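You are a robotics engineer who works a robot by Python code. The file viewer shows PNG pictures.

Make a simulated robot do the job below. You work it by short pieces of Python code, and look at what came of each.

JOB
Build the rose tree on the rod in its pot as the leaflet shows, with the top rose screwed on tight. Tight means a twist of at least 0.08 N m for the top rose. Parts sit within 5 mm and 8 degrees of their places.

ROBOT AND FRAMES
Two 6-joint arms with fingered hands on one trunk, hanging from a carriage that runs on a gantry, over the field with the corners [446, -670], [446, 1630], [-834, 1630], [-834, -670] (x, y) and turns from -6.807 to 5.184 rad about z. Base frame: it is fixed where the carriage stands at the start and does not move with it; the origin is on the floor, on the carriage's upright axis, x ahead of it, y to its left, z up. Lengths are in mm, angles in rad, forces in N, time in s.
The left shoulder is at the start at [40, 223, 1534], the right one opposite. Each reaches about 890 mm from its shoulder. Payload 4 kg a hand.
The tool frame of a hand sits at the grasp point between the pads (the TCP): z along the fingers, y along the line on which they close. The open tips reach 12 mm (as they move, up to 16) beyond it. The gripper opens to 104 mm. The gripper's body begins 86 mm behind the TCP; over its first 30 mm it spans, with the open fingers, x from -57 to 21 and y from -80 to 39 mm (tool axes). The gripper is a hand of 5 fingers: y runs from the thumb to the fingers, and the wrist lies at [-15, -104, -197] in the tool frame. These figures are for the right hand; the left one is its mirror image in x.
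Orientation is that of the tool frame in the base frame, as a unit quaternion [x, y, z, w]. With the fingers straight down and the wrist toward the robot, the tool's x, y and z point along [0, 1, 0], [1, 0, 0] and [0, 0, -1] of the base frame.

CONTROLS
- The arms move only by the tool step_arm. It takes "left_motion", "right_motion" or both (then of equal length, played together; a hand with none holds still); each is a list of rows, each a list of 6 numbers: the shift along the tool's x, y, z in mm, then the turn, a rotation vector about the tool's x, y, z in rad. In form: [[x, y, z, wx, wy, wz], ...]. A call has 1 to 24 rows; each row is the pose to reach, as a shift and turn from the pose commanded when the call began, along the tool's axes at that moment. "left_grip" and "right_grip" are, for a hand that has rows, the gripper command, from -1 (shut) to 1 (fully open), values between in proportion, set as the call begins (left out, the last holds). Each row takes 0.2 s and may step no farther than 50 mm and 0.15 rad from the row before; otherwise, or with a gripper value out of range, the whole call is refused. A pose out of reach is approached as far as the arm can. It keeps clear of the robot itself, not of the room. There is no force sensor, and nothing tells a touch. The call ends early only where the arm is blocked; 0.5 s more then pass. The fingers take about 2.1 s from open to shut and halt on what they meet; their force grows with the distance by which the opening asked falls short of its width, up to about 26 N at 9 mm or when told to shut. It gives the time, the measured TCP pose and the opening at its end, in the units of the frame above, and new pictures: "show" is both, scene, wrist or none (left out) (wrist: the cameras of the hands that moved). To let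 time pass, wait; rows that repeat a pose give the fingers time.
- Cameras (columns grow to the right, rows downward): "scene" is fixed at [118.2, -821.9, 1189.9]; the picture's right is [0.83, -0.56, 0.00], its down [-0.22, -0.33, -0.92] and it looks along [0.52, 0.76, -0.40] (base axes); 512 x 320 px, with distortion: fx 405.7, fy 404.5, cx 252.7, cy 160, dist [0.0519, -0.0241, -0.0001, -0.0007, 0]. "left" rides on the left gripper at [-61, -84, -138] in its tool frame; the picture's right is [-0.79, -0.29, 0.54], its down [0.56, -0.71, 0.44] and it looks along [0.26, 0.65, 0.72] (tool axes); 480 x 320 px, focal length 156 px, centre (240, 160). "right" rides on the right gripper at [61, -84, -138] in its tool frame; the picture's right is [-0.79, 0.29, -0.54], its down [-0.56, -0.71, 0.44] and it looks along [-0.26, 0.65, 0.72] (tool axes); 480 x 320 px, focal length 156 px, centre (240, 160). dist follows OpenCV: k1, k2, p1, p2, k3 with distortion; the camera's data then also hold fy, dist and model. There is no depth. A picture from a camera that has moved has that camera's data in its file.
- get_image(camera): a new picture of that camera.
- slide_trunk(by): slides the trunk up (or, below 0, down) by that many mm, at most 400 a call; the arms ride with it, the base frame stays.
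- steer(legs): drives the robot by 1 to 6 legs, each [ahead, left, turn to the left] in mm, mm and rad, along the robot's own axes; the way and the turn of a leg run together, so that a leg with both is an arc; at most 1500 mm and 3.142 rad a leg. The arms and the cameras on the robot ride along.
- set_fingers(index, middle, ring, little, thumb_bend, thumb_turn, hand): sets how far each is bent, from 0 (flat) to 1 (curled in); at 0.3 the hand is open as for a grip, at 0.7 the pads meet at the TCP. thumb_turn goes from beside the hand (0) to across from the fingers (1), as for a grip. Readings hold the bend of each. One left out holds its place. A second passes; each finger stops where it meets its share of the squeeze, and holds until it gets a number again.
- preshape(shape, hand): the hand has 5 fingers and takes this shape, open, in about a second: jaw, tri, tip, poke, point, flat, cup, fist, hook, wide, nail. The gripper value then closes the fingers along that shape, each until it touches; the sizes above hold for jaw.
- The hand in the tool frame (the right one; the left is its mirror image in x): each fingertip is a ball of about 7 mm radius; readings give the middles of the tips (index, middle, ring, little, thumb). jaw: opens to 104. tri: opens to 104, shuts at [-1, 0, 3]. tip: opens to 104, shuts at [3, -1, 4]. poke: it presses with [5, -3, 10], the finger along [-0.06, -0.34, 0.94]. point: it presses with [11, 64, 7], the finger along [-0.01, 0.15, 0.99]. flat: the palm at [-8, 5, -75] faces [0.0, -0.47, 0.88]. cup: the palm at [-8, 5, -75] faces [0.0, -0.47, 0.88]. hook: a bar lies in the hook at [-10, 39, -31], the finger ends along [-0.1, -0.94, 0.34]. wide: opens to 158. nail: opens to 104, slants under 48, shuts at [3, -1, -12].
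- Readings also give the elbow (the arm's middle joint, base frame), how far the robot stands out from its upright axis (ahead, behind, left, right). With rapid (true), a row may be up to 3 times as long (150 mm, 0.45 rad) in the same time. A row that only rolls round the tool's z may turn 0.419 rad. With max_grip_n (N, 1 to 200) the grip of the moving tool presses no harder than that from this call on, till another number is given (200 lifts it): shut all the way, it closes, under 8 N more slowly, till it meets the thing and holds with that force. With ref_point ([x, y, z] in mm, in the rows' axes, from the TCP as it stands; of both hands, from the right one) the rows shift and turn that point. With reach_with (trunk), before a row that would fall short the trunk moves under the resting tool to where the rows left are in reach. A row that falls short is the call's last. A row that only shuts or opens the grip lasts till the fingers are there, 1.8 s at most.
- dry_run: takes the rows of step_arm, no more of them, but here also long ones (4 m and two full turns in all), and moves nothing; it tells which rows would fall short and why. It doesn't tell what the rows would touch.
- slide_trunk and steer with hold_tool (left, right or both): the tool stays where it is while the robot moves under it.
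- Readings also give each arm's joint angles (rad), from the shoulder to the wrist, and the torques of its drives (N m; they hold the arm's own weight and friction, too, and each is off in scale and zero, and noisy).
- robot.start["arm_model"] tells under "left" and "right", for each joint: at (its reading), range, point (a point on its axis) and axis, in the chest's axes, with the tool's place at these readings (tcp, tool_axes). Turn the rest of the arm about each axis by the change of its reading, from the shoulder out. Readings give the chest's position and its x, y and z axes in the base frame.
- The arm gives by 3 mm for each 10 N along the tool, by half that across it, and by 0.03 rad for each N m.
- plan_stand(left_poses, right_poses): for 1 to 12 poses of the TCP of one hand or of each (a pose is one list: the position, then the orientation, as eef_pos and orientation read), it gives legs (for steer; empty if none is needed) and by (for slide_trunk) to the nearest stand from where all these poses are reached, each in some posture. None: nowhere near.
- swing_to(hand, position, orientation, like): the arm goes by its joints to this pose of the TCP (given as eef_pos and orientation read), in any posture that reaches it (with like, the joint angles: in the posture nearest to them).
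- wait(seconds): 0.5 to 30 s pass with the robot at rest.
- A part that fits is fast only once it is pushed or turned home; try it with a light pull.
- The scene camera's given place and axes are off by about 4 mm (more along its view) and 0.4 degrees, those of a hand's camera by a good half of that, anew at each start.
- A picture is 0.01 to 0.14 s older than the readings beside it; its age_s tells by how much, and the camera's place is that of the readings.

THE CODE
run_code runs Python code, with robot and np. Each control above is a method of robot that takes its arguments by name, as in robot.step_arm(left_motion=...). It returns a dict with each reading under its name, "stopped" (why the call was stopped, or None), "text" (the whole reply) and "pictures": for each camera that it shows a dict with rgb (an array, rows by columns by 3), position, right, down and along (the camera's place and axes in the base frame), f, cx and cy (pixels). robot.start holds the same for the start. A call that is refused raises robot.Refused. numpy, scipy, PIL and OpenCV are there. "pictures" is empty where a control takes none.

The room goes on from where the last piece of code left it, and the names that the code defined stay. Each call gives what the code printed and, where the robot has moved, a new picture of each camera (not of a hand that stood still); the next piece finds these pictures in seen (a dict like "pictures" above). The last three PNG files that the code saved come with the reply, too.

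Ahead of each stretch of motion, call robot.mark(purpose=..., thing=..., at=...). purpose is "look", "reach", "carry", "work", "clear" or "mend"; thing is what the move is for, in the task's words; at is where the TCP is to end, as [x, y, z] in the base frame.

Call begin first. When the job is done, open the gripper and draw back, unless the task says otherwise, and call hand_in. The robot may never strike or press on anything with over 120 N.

Request:
begin()

```text
The code runs in /workdir/runs/start0.
time: 0.0
left_eef_pos: [616.9, -84.6, 981.0]
left_orientation: [0.707, 0.707, 0.0, 0.0]
left_gripper_width: 103.5
left_shape: jaw
left_bend: [0.3, 0.3, 0.3, 0.3, 0.3, 0.98]
left_fingertips: [[-10.8, 58.4, 2.9], [10.0, 59.6, 3.9], [31.5, 58.6, 0.4], [55.6, 55.2, -18.3], [-0.1, -59.3, 2.3]]
left_joint angles: [0.958, -0.391, 0.0, 0.079, 2.374, 0.548, -2.327]
left_joint torques: [11.54, -6.82, -2.29, 3.28, 0.53, -0.39, 0.17]
left_elbow: [315.7, 90.3, 1374.2]
right_eef_pos: [312.5, -322.2, 994.8]
right_orientation: [0.707, 0.707, 0.0, 0.0]
right_gripper_width: 103.7
right_shape: jaw
right_bend: [0.3, 0.3, 0.3, 0.3, 0.3, 0.98]
right_fingertips: [[10.4, 57.8, 3.6], [-9.4, 58.8, 3.7], [-31.0, 58.8, -0.4], [-55.3, 55.3, -18.1], [-0.3, -58.6, 1.8]]
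right_joint angles: [-0.539, 0.243, 0.0, 2.072, 0.119, -0.88, 0.15]
right_joint torques: [0.06, 3.49, 0.0, 7.08, -0.88, 0.7, 0.01]
right_elbow: [-103.9, -309.1, 1230.2]
trunk travel left (down, up): [-707.0, 93.0]
robot x, y, heading: [0.9, -1.4, -0.002]
stands out: [693.0, 170.0, 295.0, 386.0]
chest position: [-0.3, 0.6, 1533.4]
chest axes: [[1.0, 0.0, 0.0], [0.0, 1.0, 0.0], [0.0, 0.0, 1.0]]
at 0 s; pictures: scene, right, left
```

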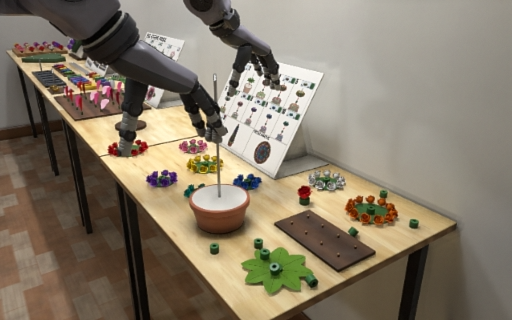

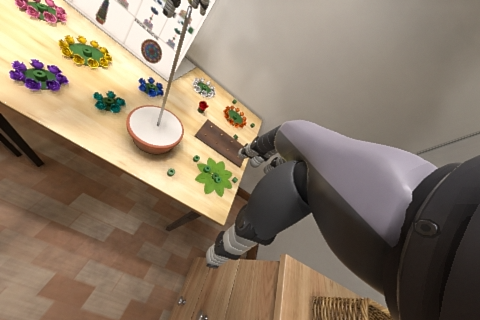

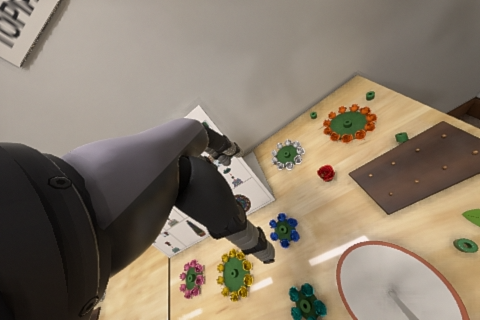

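```python
import cv2, json
from PIL import Image
print(robot.start.keys())
print({k:v for k,v in robot.start.items() if k not in('pictures','text')})
for n,p in robot.start['pictures'].items():
    print(n,{k:v for k,v in p.items() if k!='rgb'})
def up(p,name,box=None,s=3):
    im=Image.fromarray(p['rgb'] if isinstance(p,dict) else p)
    if box: im=im.crop(box)
    im=im.resize((int(im.width*s),int(im.height*s)),Image.LANCZOS); im.save(name)
S=robot.start['pictures']
up(S['scene'],'a.png',s=3)
up(S['scene'],'b.png',(200,50,340,190),s=8)
up(S['right'],'c.png',(0,0,280,230),s=5)
```

```text
dict_keys(['stopped', 'text', 'time', 'left_eef_pos', 'left_orientation', 'left_gripper_width', 'left_shape', 'left_bend', 'left_fingertips', 'left_joint angles', 'left_joint torques', 'left_elbow', 'right_eef_pos', 'right_orientation', 'right_gripper_width', 'right_shape', 'right_bend', 'right_fingertips', 'right_joint angles', 'right_joint torques', 'right_elbow', 'trunk travel left (down, up)', 'robot x, y, heading', 'stands out', 'chest position', 'chest axes', 'pictures', 'arm_model'])
{'stopped': None, 'time': 0.0, 'left_eef_pos': [616.9, -84.6, 981.0], 'left_orientation': [0.707, 0.707, 0.0, 0.0], 'left_gripper_width': 103.5, 'left_shape': 'jaw', 'left_bend': [0.3, 0.3, 0.3, 0.3, 0.3, 0.98], 'left_fingertips': [[-10.8, 58.4, 2.9], [10.0, 59.6, 3.9], [31.5, 58.6, 0.4], [55.6, 55.2, -18.3], [-0.1, -59.3, 2.3]], 'left_joint angles': [0.958, -0.391, 0.0, 0.079, 2.374, 0.548, -2.327], 'left_joint torques': [11.54, -6.82, -2.29, 3.28, 0.53, -0.39, 0.17], 'left_elbow': [315.7, 90.3, 1374.2], 'right_eef_pos': [312.5, -322.2, 994.8], 'right_orientation': [0.707, 0.707, 0.0, 0.0], 'right_gripper_width': 103.7, 'right_shape': 'jaw', 'right_bend': [0.3, 0.3, 0.3, 0.3, 0.3, 0.98], 'right_fingertips':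 [[10.4, 57.8, 3.6], [-9.4, 58.8, 3.7], [-31.0, 58.8, -0.4], [-55.3, 55.3, -18.1], [-0.3, -58.6, 1.8]], 'right_joint angles': [-0.539, 0.243, 0.0, 2.072, 0.119, -0.88, 0.15], 'right_joint torques': [0.06, 3.49, 0.0, 7.08, -0.88, 0.7, 0.01], 'right_elbow': [-103.9, -309.1, 1230.2], 'trunk travel left (down, up)': [-707.0, 93.0], 'robot x, y, heading': [0.9, -1.4, -0.002], 'stands out': [693.0, 170.0, 295.0, 386.0], 'chest position': [-0.3, 0.6, 1533.4], 'chest axes': [[1.0, 0.0, 0.0], [0.0, 1.0, 0.0], [0.0, 0.0, 1.0]], 'arm_model': {'left': {'at': [0.95749, -0.39043, 0.0, 0.07889, 2.374, 0.54838, -2.32705], 'range': [[-1.15192, 2.96706], [-0.40143, 2.56563], [0.0, 0.0], [0.03491, 2.51327], [-2.86234, 2.86234], [-2.00713, 2.00713], [-3.00197, 3.00197]], 'point': [[40.0, 152.4, 0.0], [40.0, 223.0, 0.0], [118.1, 183.7, -54.9], [317.7, 92.0, -158.4], [381.1, 53.6, -230.4], [512.6, -69.1, -355.7], [545.7, -69.1, -399.6]], 'axis': [[0.0, -1.0, 0.0], [0.5755, 0.0, 0.8178], [0.0, 0.0, 0.0], [-0.3113, -0.9247, 0.2191], [-0.7992, 0.3795, 0.4661], [0.581, 0.6862, 0.4376], [-0.6018, 0.0003, 0.7986]], 'slides': [False, False, False, False, False, False, False], 'tcp': [617.0, -84.1, -552.9], 'tool_axes': [[0.0002, 1.0, -0.0002], [1.0, -0.0002, 0.0], [0.0, -0.0002, -1.0]]}, 'right': {'at': [-0.53896, 0.24295, 0.0, 2.07153, 0.11798, -0.88, 0.1501], 'range': [[-1.15192, 2.96706], [-0.40143, 2.56563], [0.0, 0.0], [0.03491, 2.51327], [-2.86234, 2.86234], [-2.00713, 2.00713], [-3.00197, 3.00197]], 'point': [[40.0, -152.3, 0.0], [40.0, -223.0, 0.0], [-11.4, -247.8, -86.0], [-105.5, -305.8, -302.2], [-8.2, -300.8, -336.7], [207.7, -338.4, -341.7], [240.8, -338.4, -385.6]], 'axis': [[0.0, -1.0, 0.0], [-0.8582, 0.0, 0.5133], [0.0, 0.0, 0.0], [0.1235, -0.9706, 0.2065], [0.992, 0.1155, -0.0504],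 [0.1197, -0.9887, 0.09], [0.6017, 0.0001, -0.7987]], 'slides': [False, False, False, False, False, False, False], 'tcp': [312.1, -323.3, -538.9], 'tool_axes': [[-0.0003, 1.0, 0.0], [1.0, 0.0003, -0.0001], [-0.0001, 0.0, -1.0]]}}}
scene {'position': array([ 118.2, -821.9, 1189.9]), 'right': array([ 0.8274, -0.5616,  0.    ]), 'down': array([-0.222 , -0.327 , -0.9186]), 'along': array([ 0.5159,  0.7601, -0.3952]), 'f': 405.7, 'cx': 252.7, 'cy': 160.0, 'fy': 404.5, 'dist': array([ 0.0519, -0.0241, -0.0001, -0.0007,  0.    ]), 'model': 'radial', 'age_s': 0.097}
right {'position': array([ 228.2, -263.3, 1133.1]), 'right': array([ 0.2887, -0.7893,  0.542 ]), 'down': array([-0.7065, -0.5576, -0.4357]), 'along': array([ 0.6462, -0.2572, -0.7186]), 'f': 155.8, 'cx': 240.0, 'cy': 160.0, 'age_s': 0.107}
left {'position': array([ 532.9, -145.5, 1118.2]), 'right': array([-0.2887, -0.7896, -0.5415]), 'down': array([-0.7063,  0.5575, -0.4364]), 'along': array([ 0.6464,  0.2565, -0.7186]), 'f': 155.8, 'cx': 240.0, 'cy': 160.0, 'age_s': 0.099}
at 0 s; pictures: a.png, b.png, c.png
```

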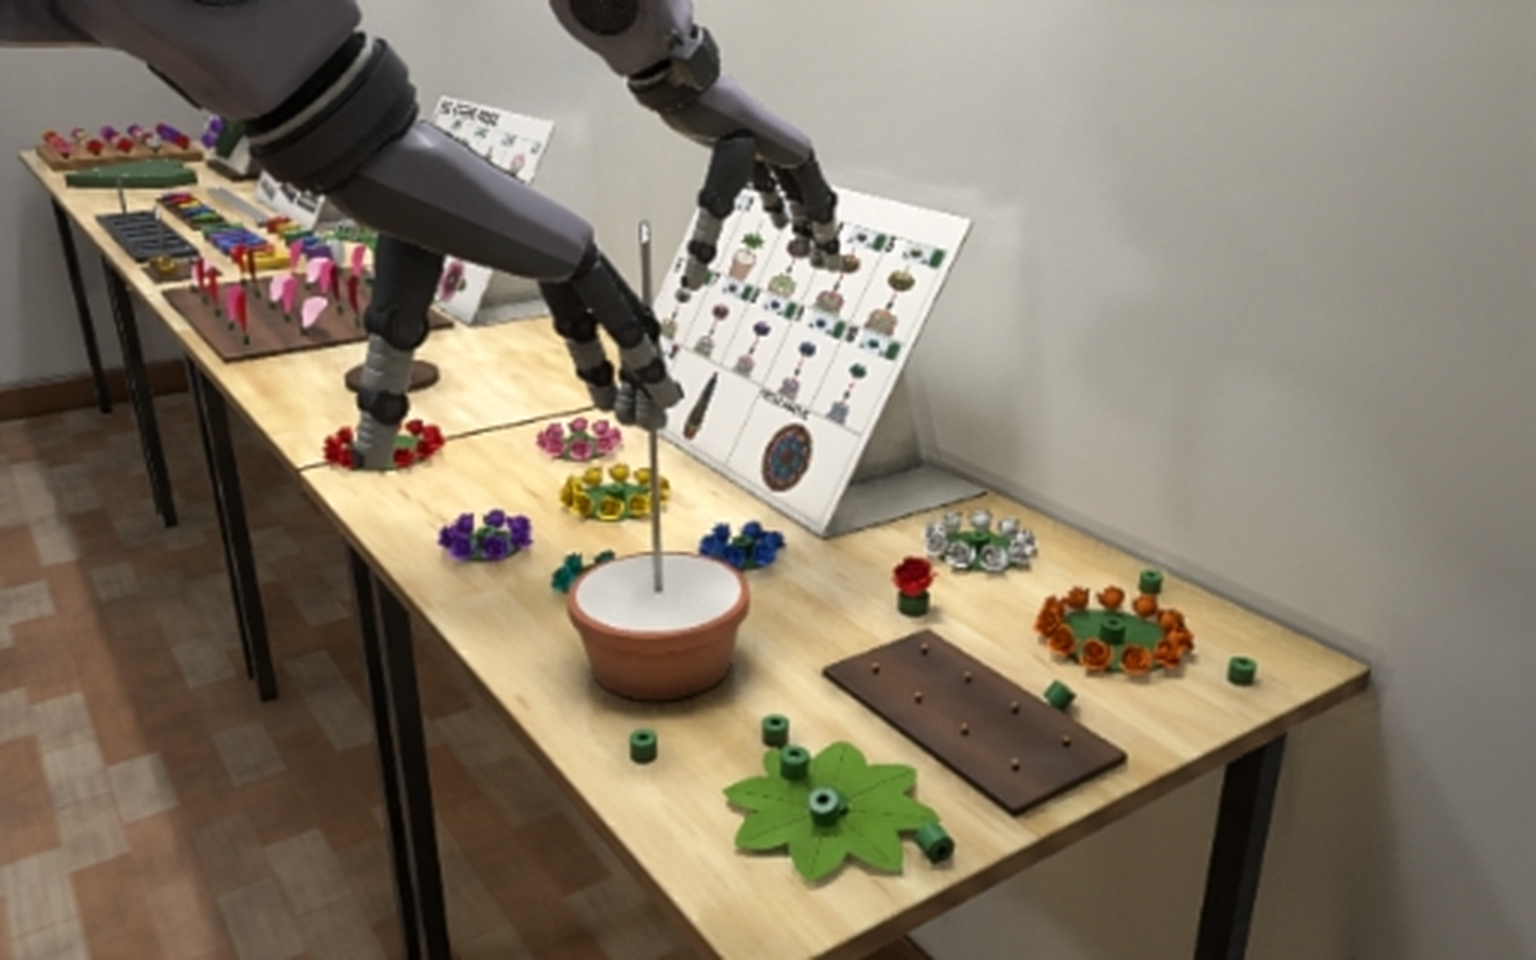

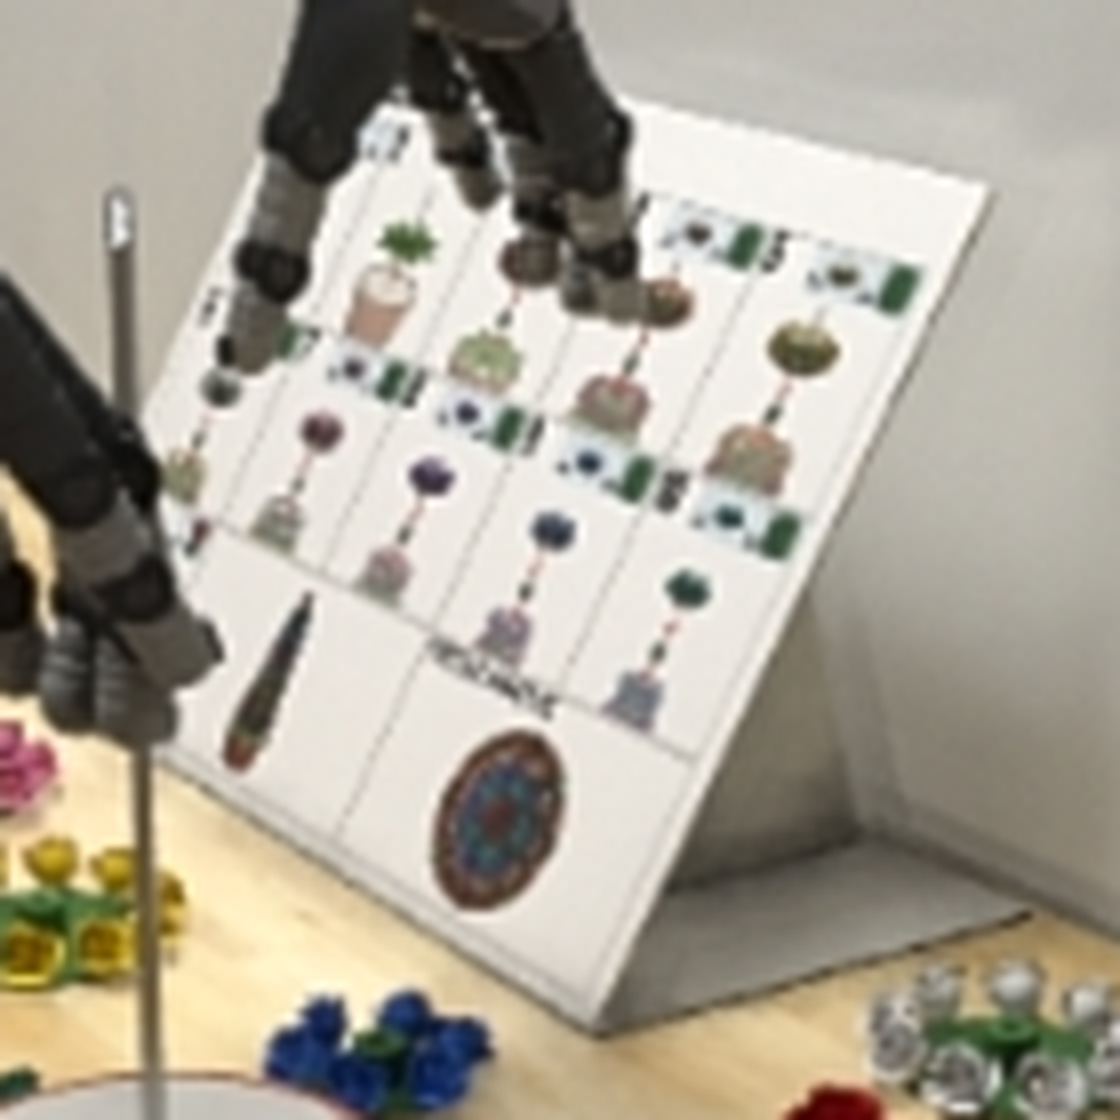

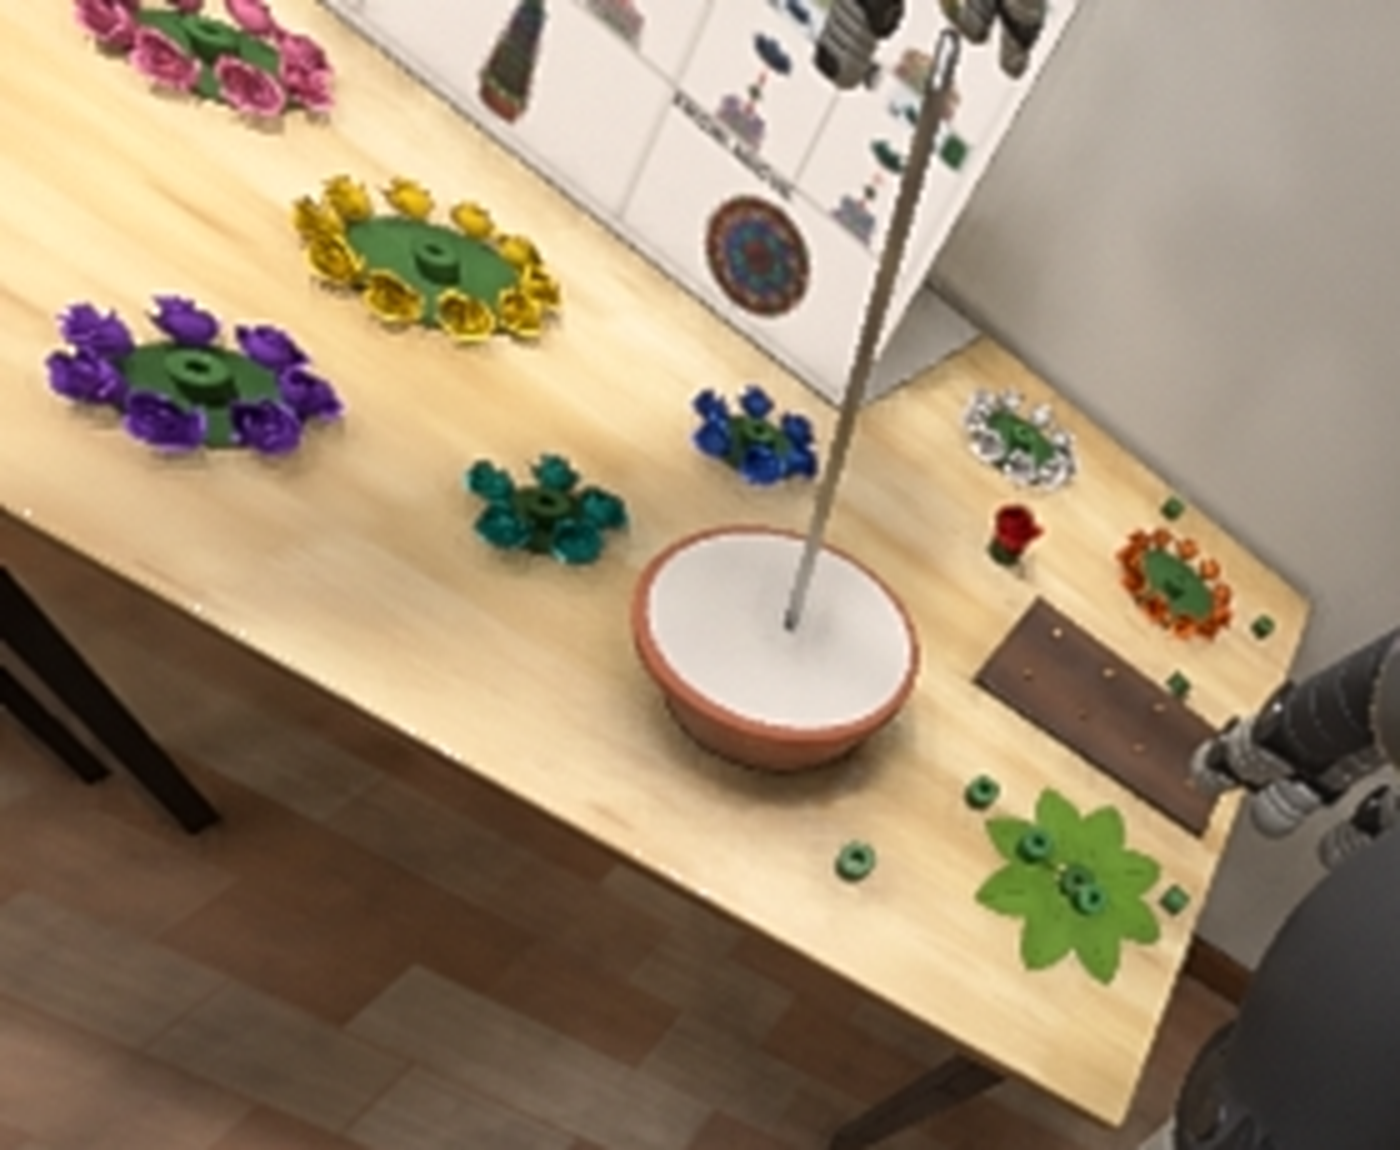

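```python
from scipy.spatial.transform import Rotation as Rot
def ray(p,u,v):
    if 'dist' in p:
        K=np.array([[p['f'],0,p['cx']],[0,p['fy'],p['cy']],[0,0,1]])
        x,y=cv2.undistortPoints(np.array([[[u,v]]],float),K,np.array(p['dist']))[0,0]
    else: x,y=(u-p['cx'])/p['f'],(v-p['cy'])/p['f']
    d=x*np.array(p['right'])+y*np.array(p['down'])+np.array(p['along'])
    return np.array(p['position'],float),d/np.linalg.norm(d)
def proj(p,X):
    X=np.atleast_2d(X)-p['position']
    x=X@p['right'];y=X@p['down'];z=X@p['along']; x=x/z;y=y/z
    if 'dist' in p:
        k1,k2,p1,p2,k3=p['dist'];r2=x*x+y*y;s=1+k1*r2+k2*r2**2
        x,y=x*s+2*p1*x*y+p2*(r2+2*x*x),y*s+p1*(r2+2*y*y)+2*p2*x*y
    return np.c_[p['cx']+p['f']*x,p['cy']+p.get('fy',p['f'])*y]
def onz(p,u,v,z):
    o,d=ray(p,u,v);return o+d*(z-o[2])/d[2]
def tri(obs):
    A=np.zeros((3,3));b=np.zeros(3);rs=[ray(*o) for o in obs]
    for o,d in rs:
        M=np.eye(3)-np.outer(d,d);A+=M;b+=M@o
    X=np.linalg.solve(A,b)
    return X.round(1),[round(float(np.linalg.norm(np.cross(X-o,d))),1) for o,d in rs]
np.set_printoptions(suppress=True,precision=2,linewidth=150)
sc,rr,ll=S['scene'],S['right'],S['left']
print('rod base',tri([(sc,658/3,590/3),(rr,790/5,627/5)]))
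print('rod top',tri([(sc,645/3,222/3),(rr,950/5,32/5)]))
print('corner',tri([(sc,1368/3,668/3),(rr,1308/5,600/5),(ll,357,75)]))
print('board',tri([(sc,824/3,670/3),(rr,976/5,680/5),(ll,388,213)]))
print('board',tri([(sc,925/3,630/3),(rr,1040/5,597/5),(ll,349,176)]))
print('leaflet corner',tri([(sc,824/3,534/3),(rr,850/5,410/5),(ll,275,201)]))
up(ll,'a.png',(140,60,480,320),s=4.5)
up(sc,'b.png',(190,160,470,310),s=5.5)
up(sc,'c.png',(90,120,290,240),s=7)
```

```text
rod base (array([ 485.7, -152.4,  776.8]), [1.4, 1.4])
rod top (array([ 489.2, -149.4, 1036.7]), [0.3, 0.3])
corner (array([ 907.1, -438.8,  714.9]), [1.3, 1.9, 2.8])
board (array([ 571.7, -234. ,  722.3]), [2.2, 1.5, 1.7])
board (array([ 665.9, -232.4,  724. ]), [3.3, 2.9, 6.0])
leaflet corner (array([701.8, -56.4, 725.2]), [4.8, 2.6, 7.0])
at 0 s; pictures: a.png, b.png, c.png
```

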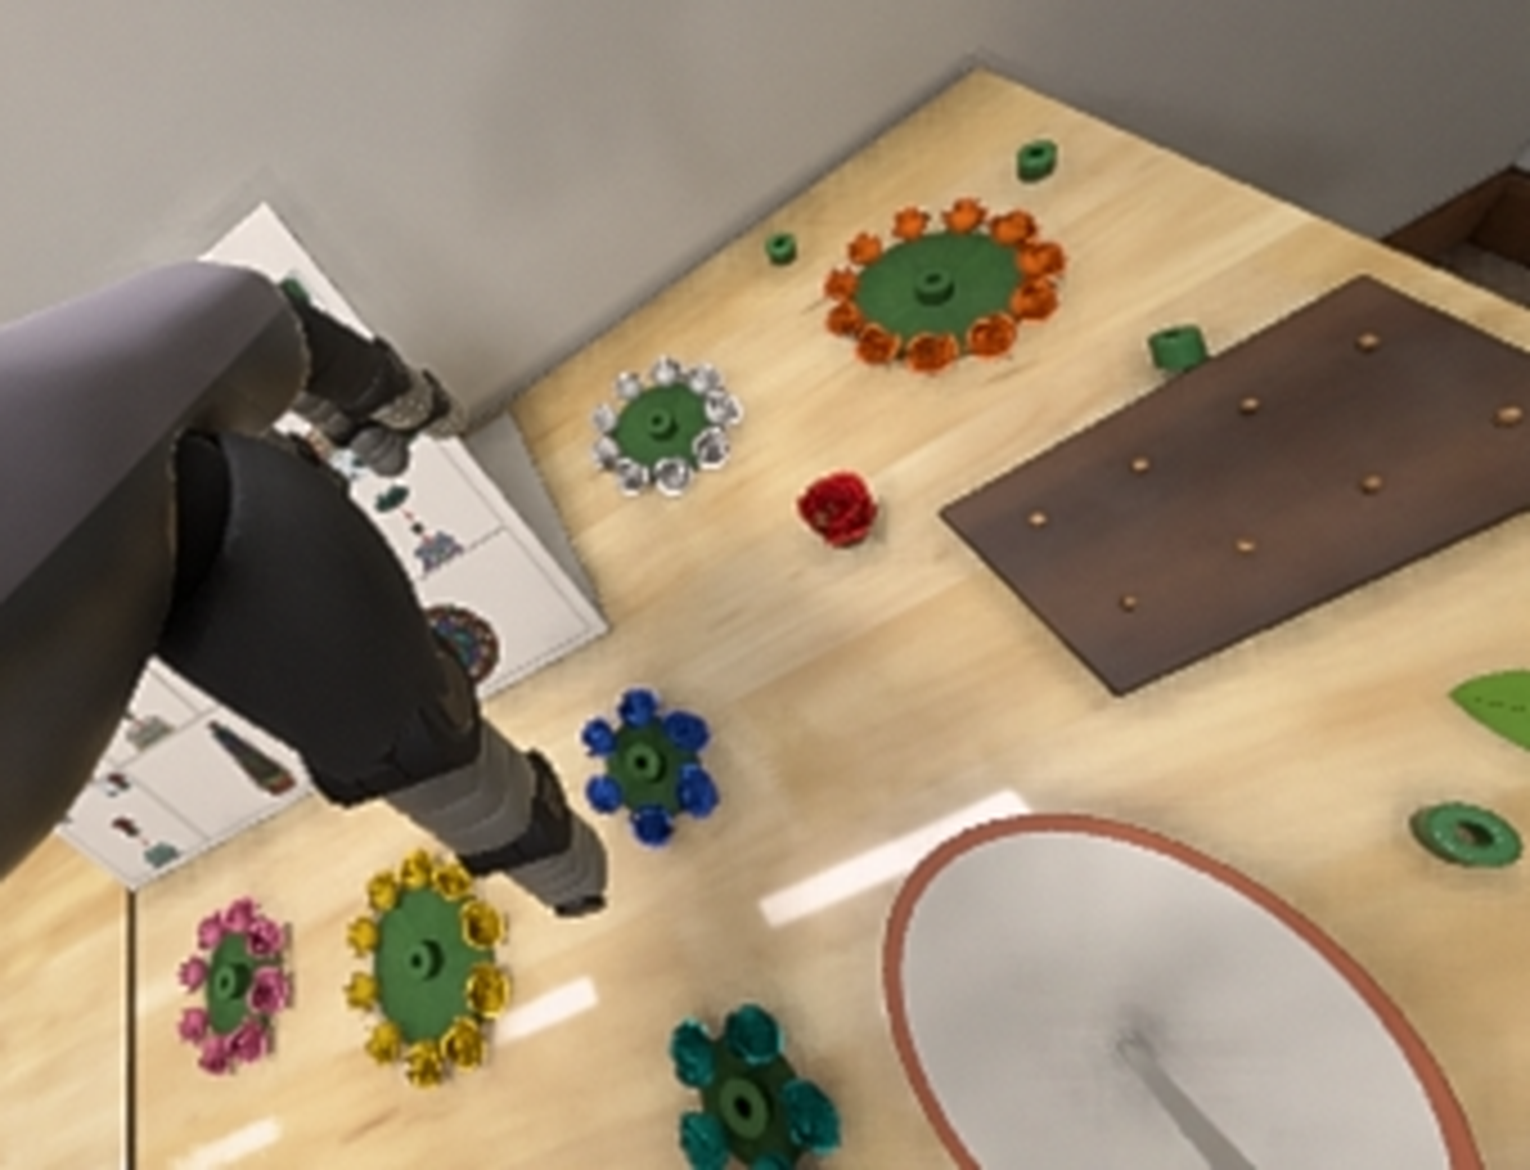

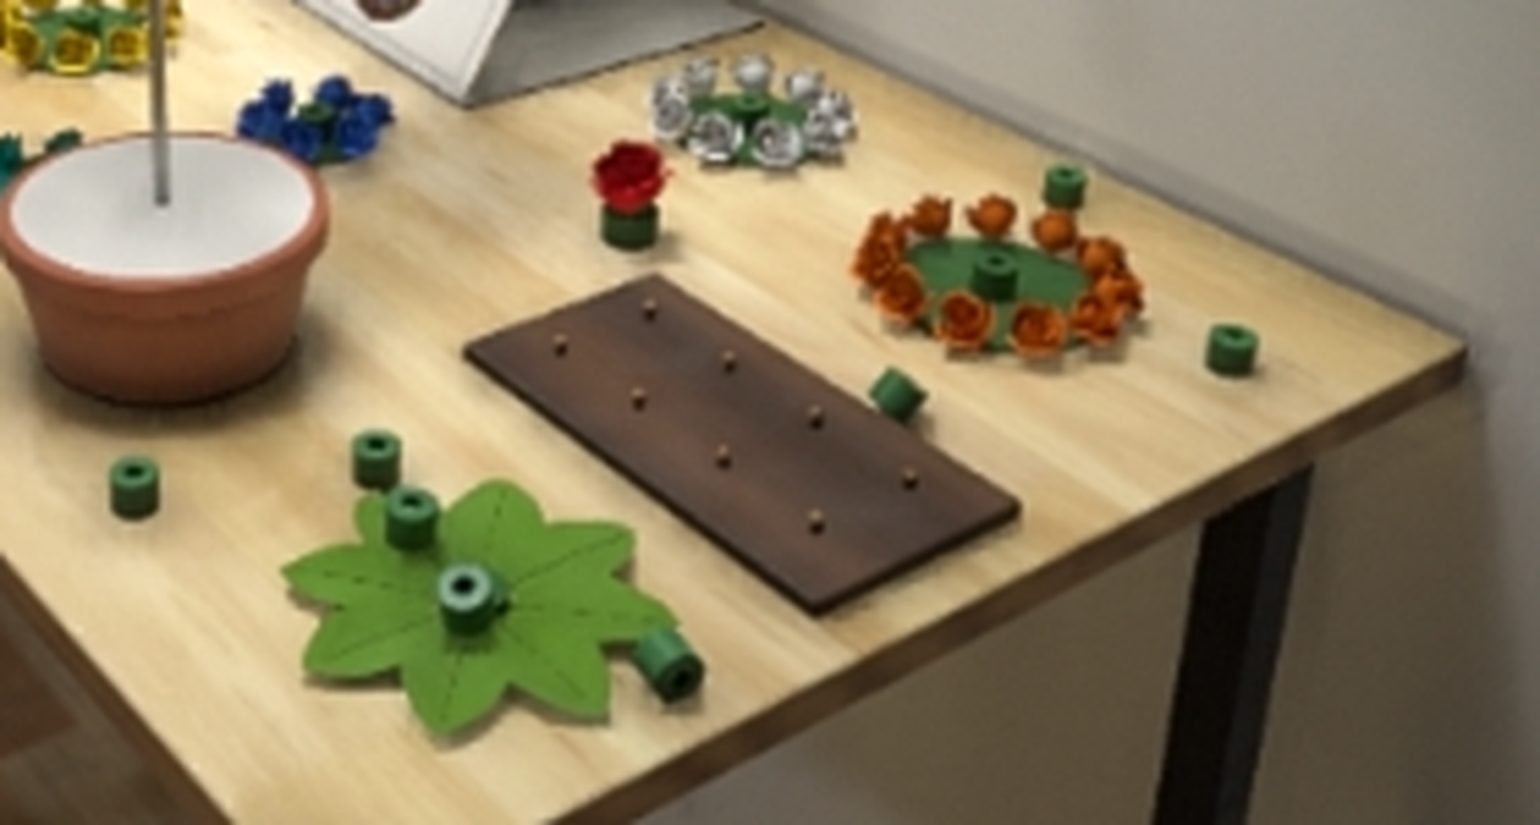

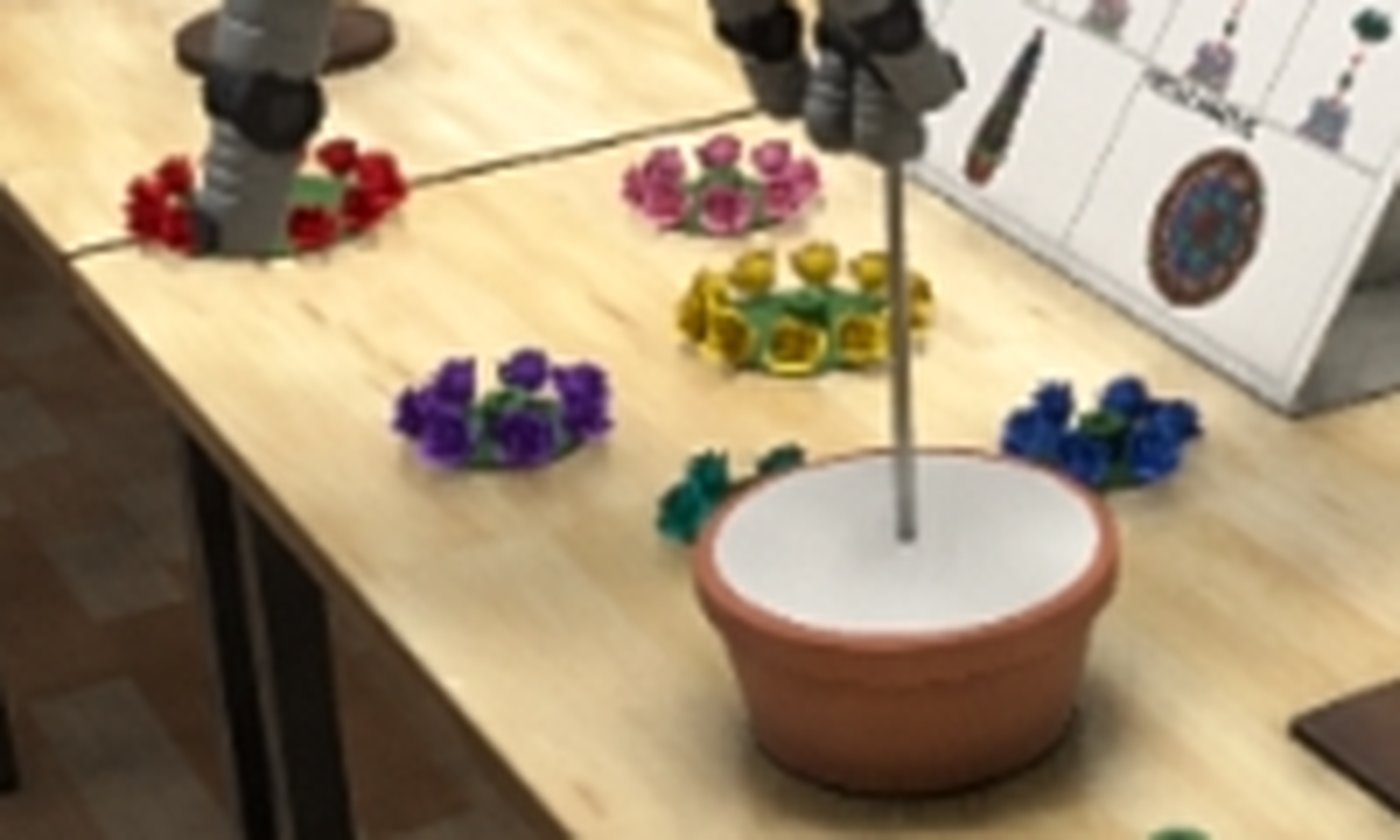

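```python
def B(x,y): return (sc,190+x/5.5-.5,160+y/5.5-.5)
def L(x,y): return (ll,140+x/4.5-.5,60+y/4.5-.5)
def R(x,y): return (rr,x/5-.5,y/5-.5)
def C(x,y): return (sc,90+x/7-.5,120+y/7-.5)
P={'spA':[B(135,467),R(855,857)],'spB':[B(377,440),R(983,788),L(1470,833)],'spC':[B(412,497),R(1037,842)],'spD':[B(464,585),R(1090,897)],
'spE(side)':[B(670,663),R(1175,900)],'spF(side)':[B(897,395),R(1180,685),L(1178,348)],'spG':[B(1065,173),R(1174,505),L(782,243)],'spH':[B(1232,333),R(1265,623),L(1038,153)],
'orange':[B(995,260),R(1177,578),L(935,282)],'white':[B(752,100),R(1024,433),L(662,420)],'rose':[B(630,170),R(1016,522),L(838,510)],
'blue':[C(1105,420),R(758,430),L(642,763)],'yellow':[C(805,297),R(436,255),L(421,960)],'pink':[C(720,180),R(210,35),L(226,982)],'purple':[C(503,398),R(198,367)],'teal':[R(545,502),L(742,1106)],
'rodbase':[B(162,205),R(790,627),L(1130,1045)]}
for k,v in P.items(): print(k,tri(v))
print('red',onz(*C(268,200),730))
for q in [(970,219),(824,534),(660,437)]: print(onz(sc,q[0]/3,q[1]/3,720))
print(tri([(sc,970/3,219/3),L(265,203)]))
print(tri([(sc,824/3-.5,534/3-.5),L(608,630)]), onz(*L(135,890),718),onz(*L(608,630),718))
ims=[robot.get_image(camera='scene') for i in range(3)]
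print(type(ims[0]),ims[0].keys())
a=[i['pictures']['scene']['rgb'].astype(float) for i in ims]; print(np.abs(a[0]-a[1]).mean())
up(sc,'a.png',(235,235,325,300),s=14)
up(rr,'b.png',(160,145,250,205),s=14)
```

```text
spA (array([ 420.4, -241. ,  732.1]), [2.6, 2.6])
spB (array([ 498.9, -275.4,  732.6]), [2.7, 2.3, 0.6])
spC (array([ 483.9, -318. ,  739.4]), [2.7, 2.7])
spD (array([ 472.8, -362.2,  736.9]), [2.3, 2.3])
spE(side) (array([ 511.6, -417.5,  726.5]), [1.9, 1.9])
spF(side) (array([ 679.6, -353.8,  728.1]), [1.8, 0.7, 1.7])
spG (array([ 866.8, -275.1,  730.8]), [2.9, 1.4, 1.8])
spH (array([ 812.6, -398.5,  731.1]), [2.9, 1.4, 1.6])
orange (array([ 778.4, -311.3,  733.2]), [3.4, 1.7, 3.0])
white (array([ 800.7, -147.6,  734.5]), [3.1, 2.1, 2.9])
rose (array([ 686.2, -192. ,  750.9]), [3.3, 2.0, 3.2])
blue (array([628. , -40.6, 733.8]), [3.4, 1.4, 2.4])
yellow (array([590.2, 118.5, 735.2]), [2.5, 1.7, 1.3])
pink (array([625.7, 265.6, 732.1]), [2.7, 1.3, 2.1])
purple (array([458.1, 104. , 731.2]), [0.8, 0.8])
teal (array([495.3, -17. , 734.3]), [0.5, 0.5])
rodbase (array([ 484.7, -152.3,  777.7]), [1.3, 1.5, 0.8])
red [454.16 354.13 730.  ]
[1793.29  914.    720.  ]
[711.75 -51.27 720.  ]
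[710.47 236.57 720.  ]
(array([855.4, -56.9, 981.4]), [1.7, 1.7])
(array([703.3, -54.7, 724.2]), [3.4, 3.4]) [713.16 370.48 718.  ] [702.84 -51.75 718.  ]
<class 'dict'> dict_keys(['stopped', 'text', 'taken', 'pictures'])
0.8207804361979166
at 0 s; pictures: a.png, b.png
```

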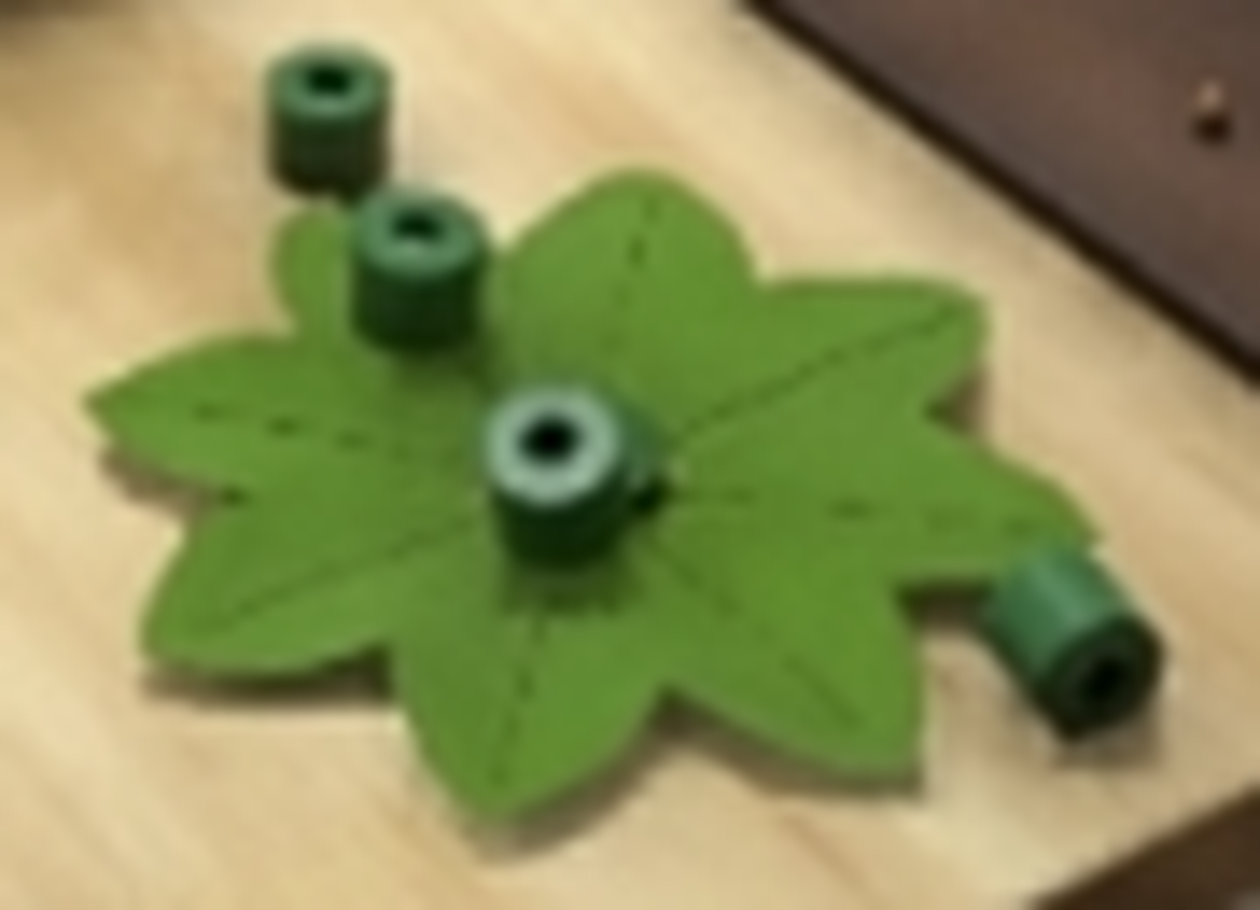

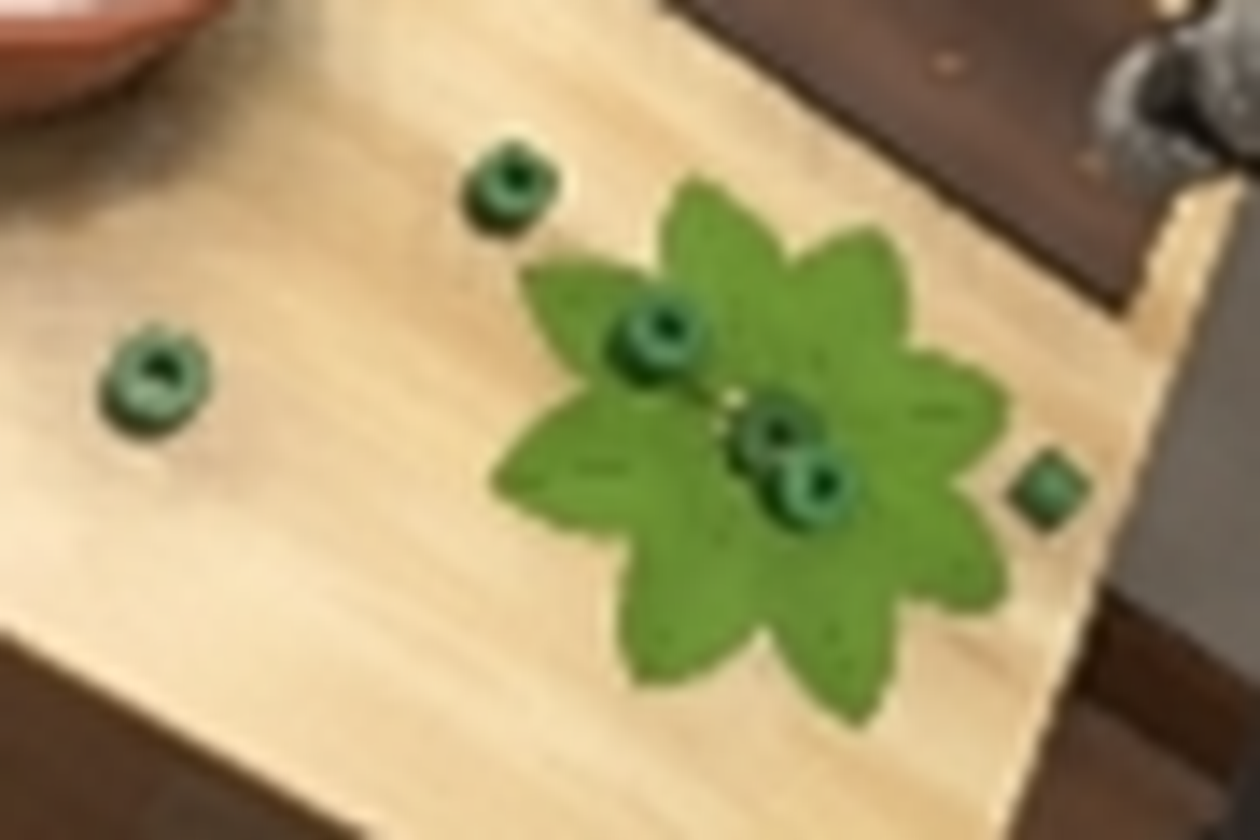

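```python
AM=robot.start['arm_model']
JI=[0,1,3,4,5,6]
def rotv(a,t):
    a=a/np.linalg.norm(a);K=np.array([[0,-a[2],a[1]],[a[2],0,-a[0]],[-a[1],a[0],0]]);return np.eye(3)+np.sin(t)*K+(1-np.cos(t))*K@K
MD={h:{k:np.array(v,float) for k,v in AM[h].items()} for h in AM}
def fk(h,q,full=False):
    m=MD[h];Rm=np.eye(3);t=np.zeros(3);pts=[];ax=[]
    for k,i in enumerate(JI):
        pts.append(Rm@m['point'][i]+t);ax.append(Rm@m['axis'][i])
        r=rotv(m['axis'][i],q[k]-m['at'][i]);p=m['point'][i]
        t=Rm@(p-r@p)+t;Rm=Rm@r
    P=Rm@m['tcp']+t;O=Rm@m['tool_axes'].T
    return (P,O,np.array(pts),np.array(ax)) if full else (P,O)
def ik(h,P,O,q0,it=60):
    q=np.array(q0,float);rg=MD[h]['range'][JI]
    for _ in range(it):
        p,o,pts,ax=fk(h,q,True)
        e=np.r_[P-p,200*Rot.from_matrix(O@o.T).as_rotvec()]
        if np.linalg.norm(e)<.2: break
        J=np.vstack([np.cross(ax,p-pts).T,200*ax.T])
        dq=np.linalg.solve(J.T@J+20*np.eye(6),J.T@e);dq*=min(1,.4/np.abs(dq).max())
        q=np.clip(q+dq,rg[:,0],rg[:,1])
    return q,np.linalg.norm(e)
O0=np.array([[0,1,0],[1,0,0],[0,0,-1.]]).T
def ori(h,yaw=0,tilt=0,pitch=0):
    s=1 if h=='right' else -1
    return Rot.from_euler('z',yaw,degrees=True).as_matrix()@O0@Rot.from_euler('y',s*tilt,degrees=True).as_matrix()@Rot.from_euler('x',pitch,degrees=True).as_matrix()
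print(ori('right',0,28).T@[0,0,1],ori('left',0,28).T@[0,0,1])
QN={'right':np.array([0,.25,1.6,0,-.8,0]),'left':np.array([0,.25,1.6,0,-.8,0])}
for h in QN: print(h,fk(h,QN[h]))
# rectified leaflet
bl=np.array([709,370,719.]);br=np.array([706,-52,719.]);tr=np.array([855.4,-56,981.4])
def rect(p,bl=bl,br=br,tr=tr,s=3.4):
    W=int(np.linalg.norm(br-bl)*s);H=int(np.linalg.norm(tr-br)*s)
    u,v=np.meshgrid(np.linspace(-.02,1.02,W),np.linspace(1.02,-.02,H))
    X=bl+u[...,None]*(br-bl)+v[...,None]*(tr-br)
    uv=proj(p,X.reshape(-1,3)).reshape(H,W,2).astype(np.float32)
    return cv2.remap(p['rgb'],uv[...,0],uv[...,1],cv2.INTER_CUBIC)
Image.fromarray(rect(sc)).save('a.png')
```

```text
[ 0.47  0.   -0.88] [-0.47  0.   -0.88]
right (array([ 513.38, -403.7 , -515.53]), array([[-0.  ,  0.99,  0.15],
       [ 0.97,  0.04, -0.24],
       [-0.25,  0.15, -0.96]]))
left (array([ 513.39,  403.81, -515.53]), array([[ 0.  ,  0.99,  0.15],
       [ 0.97, -0.04,  0.24],
       [ 0.25,  0.15, -0.96]]))
at 0 s; pictures: a.png
```

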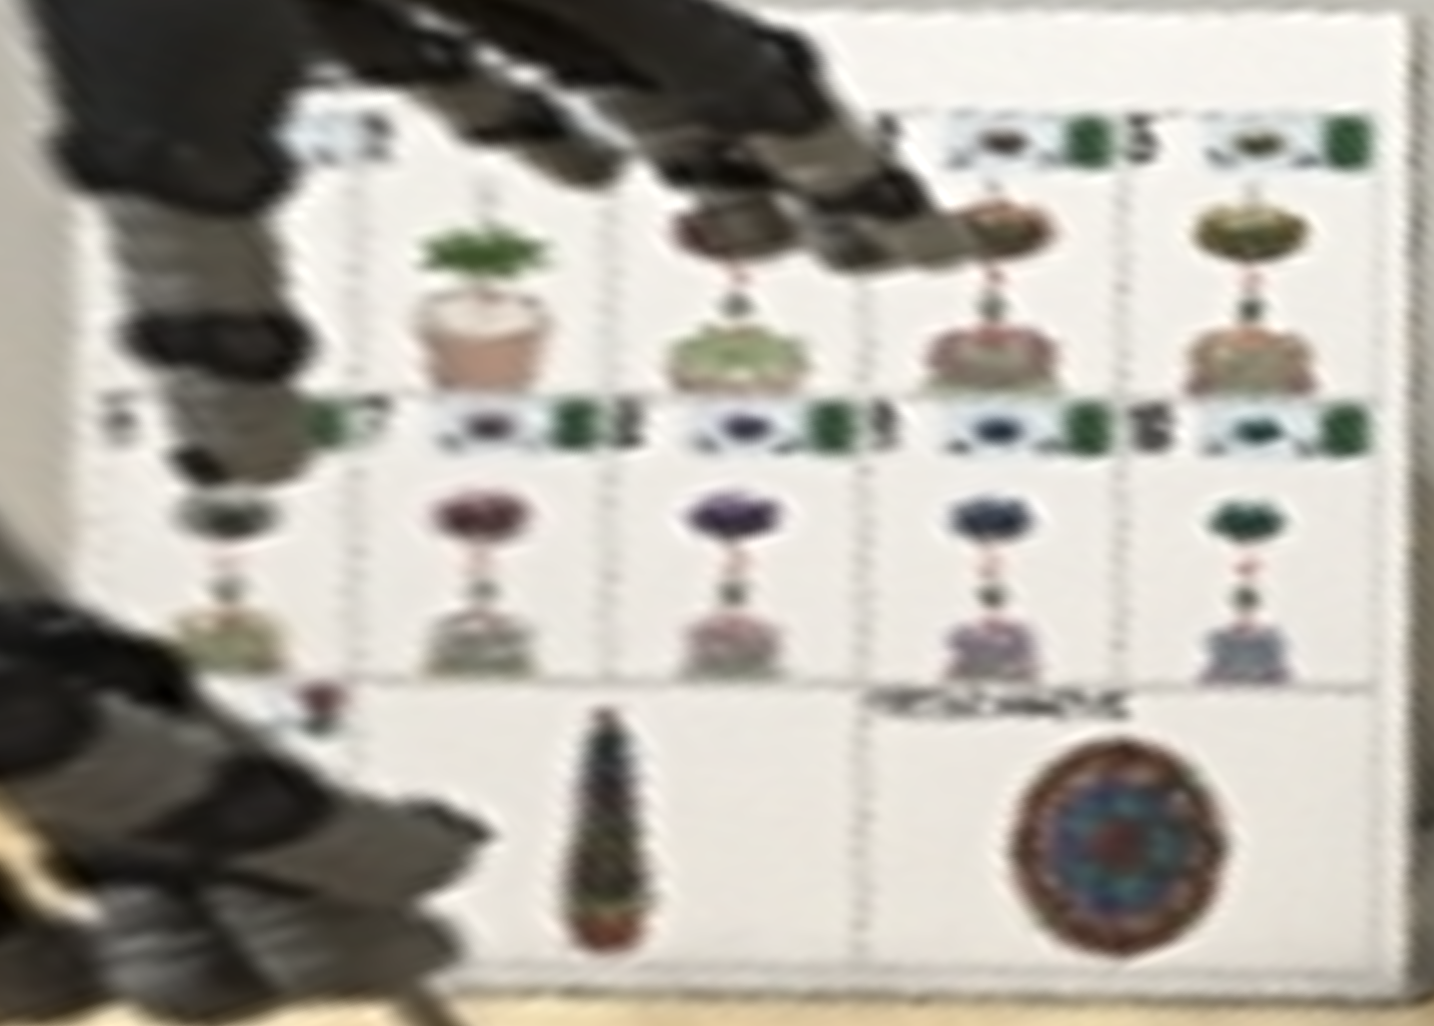

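```python
def margin(h,q):
    rg=MD[h]['range'][JI];m=np.minimum(q-rg[:,0],rg[:,1]-q)
    return min(m[0],m[1]*2,m[2]-.2,m[3],m[4],m[5],-q[4]-.1)
def reach(h,P,O,ch):
    q,e=ik(h,np.array(P,float)-ch,O,QN[h],25)
    return (margin(h,q) if e<1 else -1),q
parts={'right':{'A':(420,-241),'B':(499,-275),'D':(473,-362),'F':(680,-354),'G':(867,-275),'H':(813,-398),'or':(778,-311),'wh':(800,-148),'ro':(686,-192)},
'left':{'red':(454,354),'pink':(626,266),'pur':(458,104),'teal':(495,-17),'blue':(628,-40)}}
import itertools,time
t0=time.time()
for ch in itertools.product([120,200,280],[-150],[1250,1320,1400]):
    ch=np.array(ch,float);out=[]
    for h,s in(('right',1),('left',-1)):
        for z in(1060,800):
            out.append((h[0],z,[round(reach(h,(487,-152,z),ori(h,s*y,28),ch)[0],2) for y in(0,30,60)]))
    o2={}
    for h,s in(('right',1),('left',-1)):
        for k,p in parts[h].items():
            o2[k]=round(max(reach(h,(*p,730),ori(h,s*y,28),ch)[0] for y in(-30,0,30,60)),2)
    print(ch,str(out).replace('np.float64',''),'\n   ',str(o2).replace('np.float64',''))
print(time.time()-t0)
```

```text
[ 120. -150. 1250.] [('r', 1060, [-1, -1, -1]), ('r', 800, [-1, -1, -1]), ('l', 1060, [-1, -1, -1]), ('l', 800, [-1, -1, -1])] 
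    {'A': (0.24), 'B': (0.41), 'D': (0.37), 'F': (0.85), 'G': -1, 'H': (0.54), 'or': (0.72), 'wh': (0.23), 'ro': (0.46), 'red': (0.78), 'pink': (0.84), 'pur': (0.38), 'teal': (0.4), 'blue': (0.67)}
[ 120. -150. 1320.] [('r', 1060, [-1, -1, -1]), ('r', 800, [-1, -1, (0.1)]), ('l', 1060, [-1, -1, -1]), ('l', 800, [-1, -1, (0.08)])] 
    {'A': (0.47), 'B': (0.66), 'D': (0.62), 'F': (0.74), 'G': -1, 'H': -1, 'or': (0.28), 'wh': -1, 'ro': (0.52), 'red': (0.63), 'pink': (0.78), 'pur': (0.63), 'teal': (0.64), 'blue': (0.74)}
[ 120. -150. 1400.] [('r', 1060, [-1, -1, -1]), ('r', 800, [-1, (0.13), (0.25)]), ('l', 1060, [-1, -1, -1]), ('l', 800, [-1, (0.11), (0.23)])] 
    {'A': (0.65), 'B': (0.82), 'D': (0.95), 'F': (0.41), 'G': -1, 'H': -1, 'or': -1, 'wh': -1, 'ro': (0.24), 'red': (0.39), 'pink': (0.29), 'pur': (0.95), 'teal': (0.85), 'blue': (0.49)}
[ 200. -150. 1250.] [('r', 1060, [-1, -1, -1]), ('r', 800, [-1, -1, -1]), ('l', 1060, [-1, -1, -1]), ('l', 800, [-1, -1, -1])] 
    {'A': (0.21), 'B': (0.26), 'D': (0.35), 'F': (0.67), 'G': (0.63), 'H': (0.88), 'or': (0.75), 'wh': (0.35), 'ro': (0.42), 'red': (0.68), 'pink': (0.72), 'pur': (0.36), 'teal': (0.27), 'blue': (0.56)}
[ 200. -150. 1320.] [('r', 1060, [-1, -1, -1]), ('r', 800, [-1, -1, -1]), ('l', 1060, [-1, -1, -1]), ('l', 800, [-1, -1, -1])] 
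    {'A': (0.43), 'B': (0.46), 'D': (0.48), 'F': (0.8), 'G': (0.19), 'H': (0.59), 'or': (0.7), 'wh': (0.19), 'ro': (0.52), 'red': (0.83), 'pink': (0.69), 'pur': (0.53), 'teal': (0.45), 'blue': (0.72)}
[ 200. -150. 1400.] [('r', 1060, [-1, -1, -1]), ('r', 800, [-1, (0.02), (0.13)]), ('l', 1060, [-1, -1, -1]), ('l', 800, [-1, -1, (0.11)])] 
    {'A': (0.64), 'B': (0.79), 'D': (0.78), 'F': (0.57), 'G': -1, 'H': -1, 'or': (0.19), 'wh': -1, 'ro': (0.52), 'red': (0.65), 'pink': (0.62), 'pur': (0.8), 'teal': (0.78), 'blue': (0.76)}
[ 280. -150. 1250.] [('r', 1060, [-1, -1, -1]), ('r', 800, [-1, -1, -1]), ('l', 1060, [-1, -1, -1]), ('l', 800, [-1, -1, -1])] 
    {'A': (0.08), 'B': (0.2), 'D': (0.18), 'F': (0.5), 'G': (0.78), 'H': (0.77), 'or': (0.66), 'wh': (0.35), 'ro': (0.31), 'red': (0.66), 'pink': (0.76), 'pur': (0.2), 'teal': (0.19), 'blue': (0.33)}
[ 280. -150. 1320.] [('r', 1060, [-1, -1, -1]), ('r', 800, [-1, -1, -1]), ('l', 1060, [-1, -1, -1]), ('l', 800, [-1, -1, -1])] 
    {'A': (0.33), 'B': (0.45), 'D': (0.43), 'F': (0.75), 'G': (0.63), 'H': (0.76), 'or': (0.82), 'wh': (0.32), 'ro': (0.45), 'red': (0.65), 'pink': (0.85), 'pur': (0.45), 'teal': (0.44), 'blue': (0.57)}
[ 280. -150. 1400.] [('r', 1060, [-1, -1, -1]), ('r', 800, [-1, -1, (0.01)]), ('l', 1060, [-1, -1, -1]), ('l', 800, [-1, -1, -1])] 
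    {'A': (0.62), 'B': (0.65), 'D': (0.65), 'F': (0.94), 'G': (-0.09), 'H': (0.56), 'or': (0.54), 'wh': (0.21), 'ro': (0.53), 'red': (0.57), 'pink': (0.6), 'pur': (0.67), 'teal': (0.64), 'blue': (0.75)}
4.645969390869141
at 0 s; pictures: none, as the robot has not moved
```

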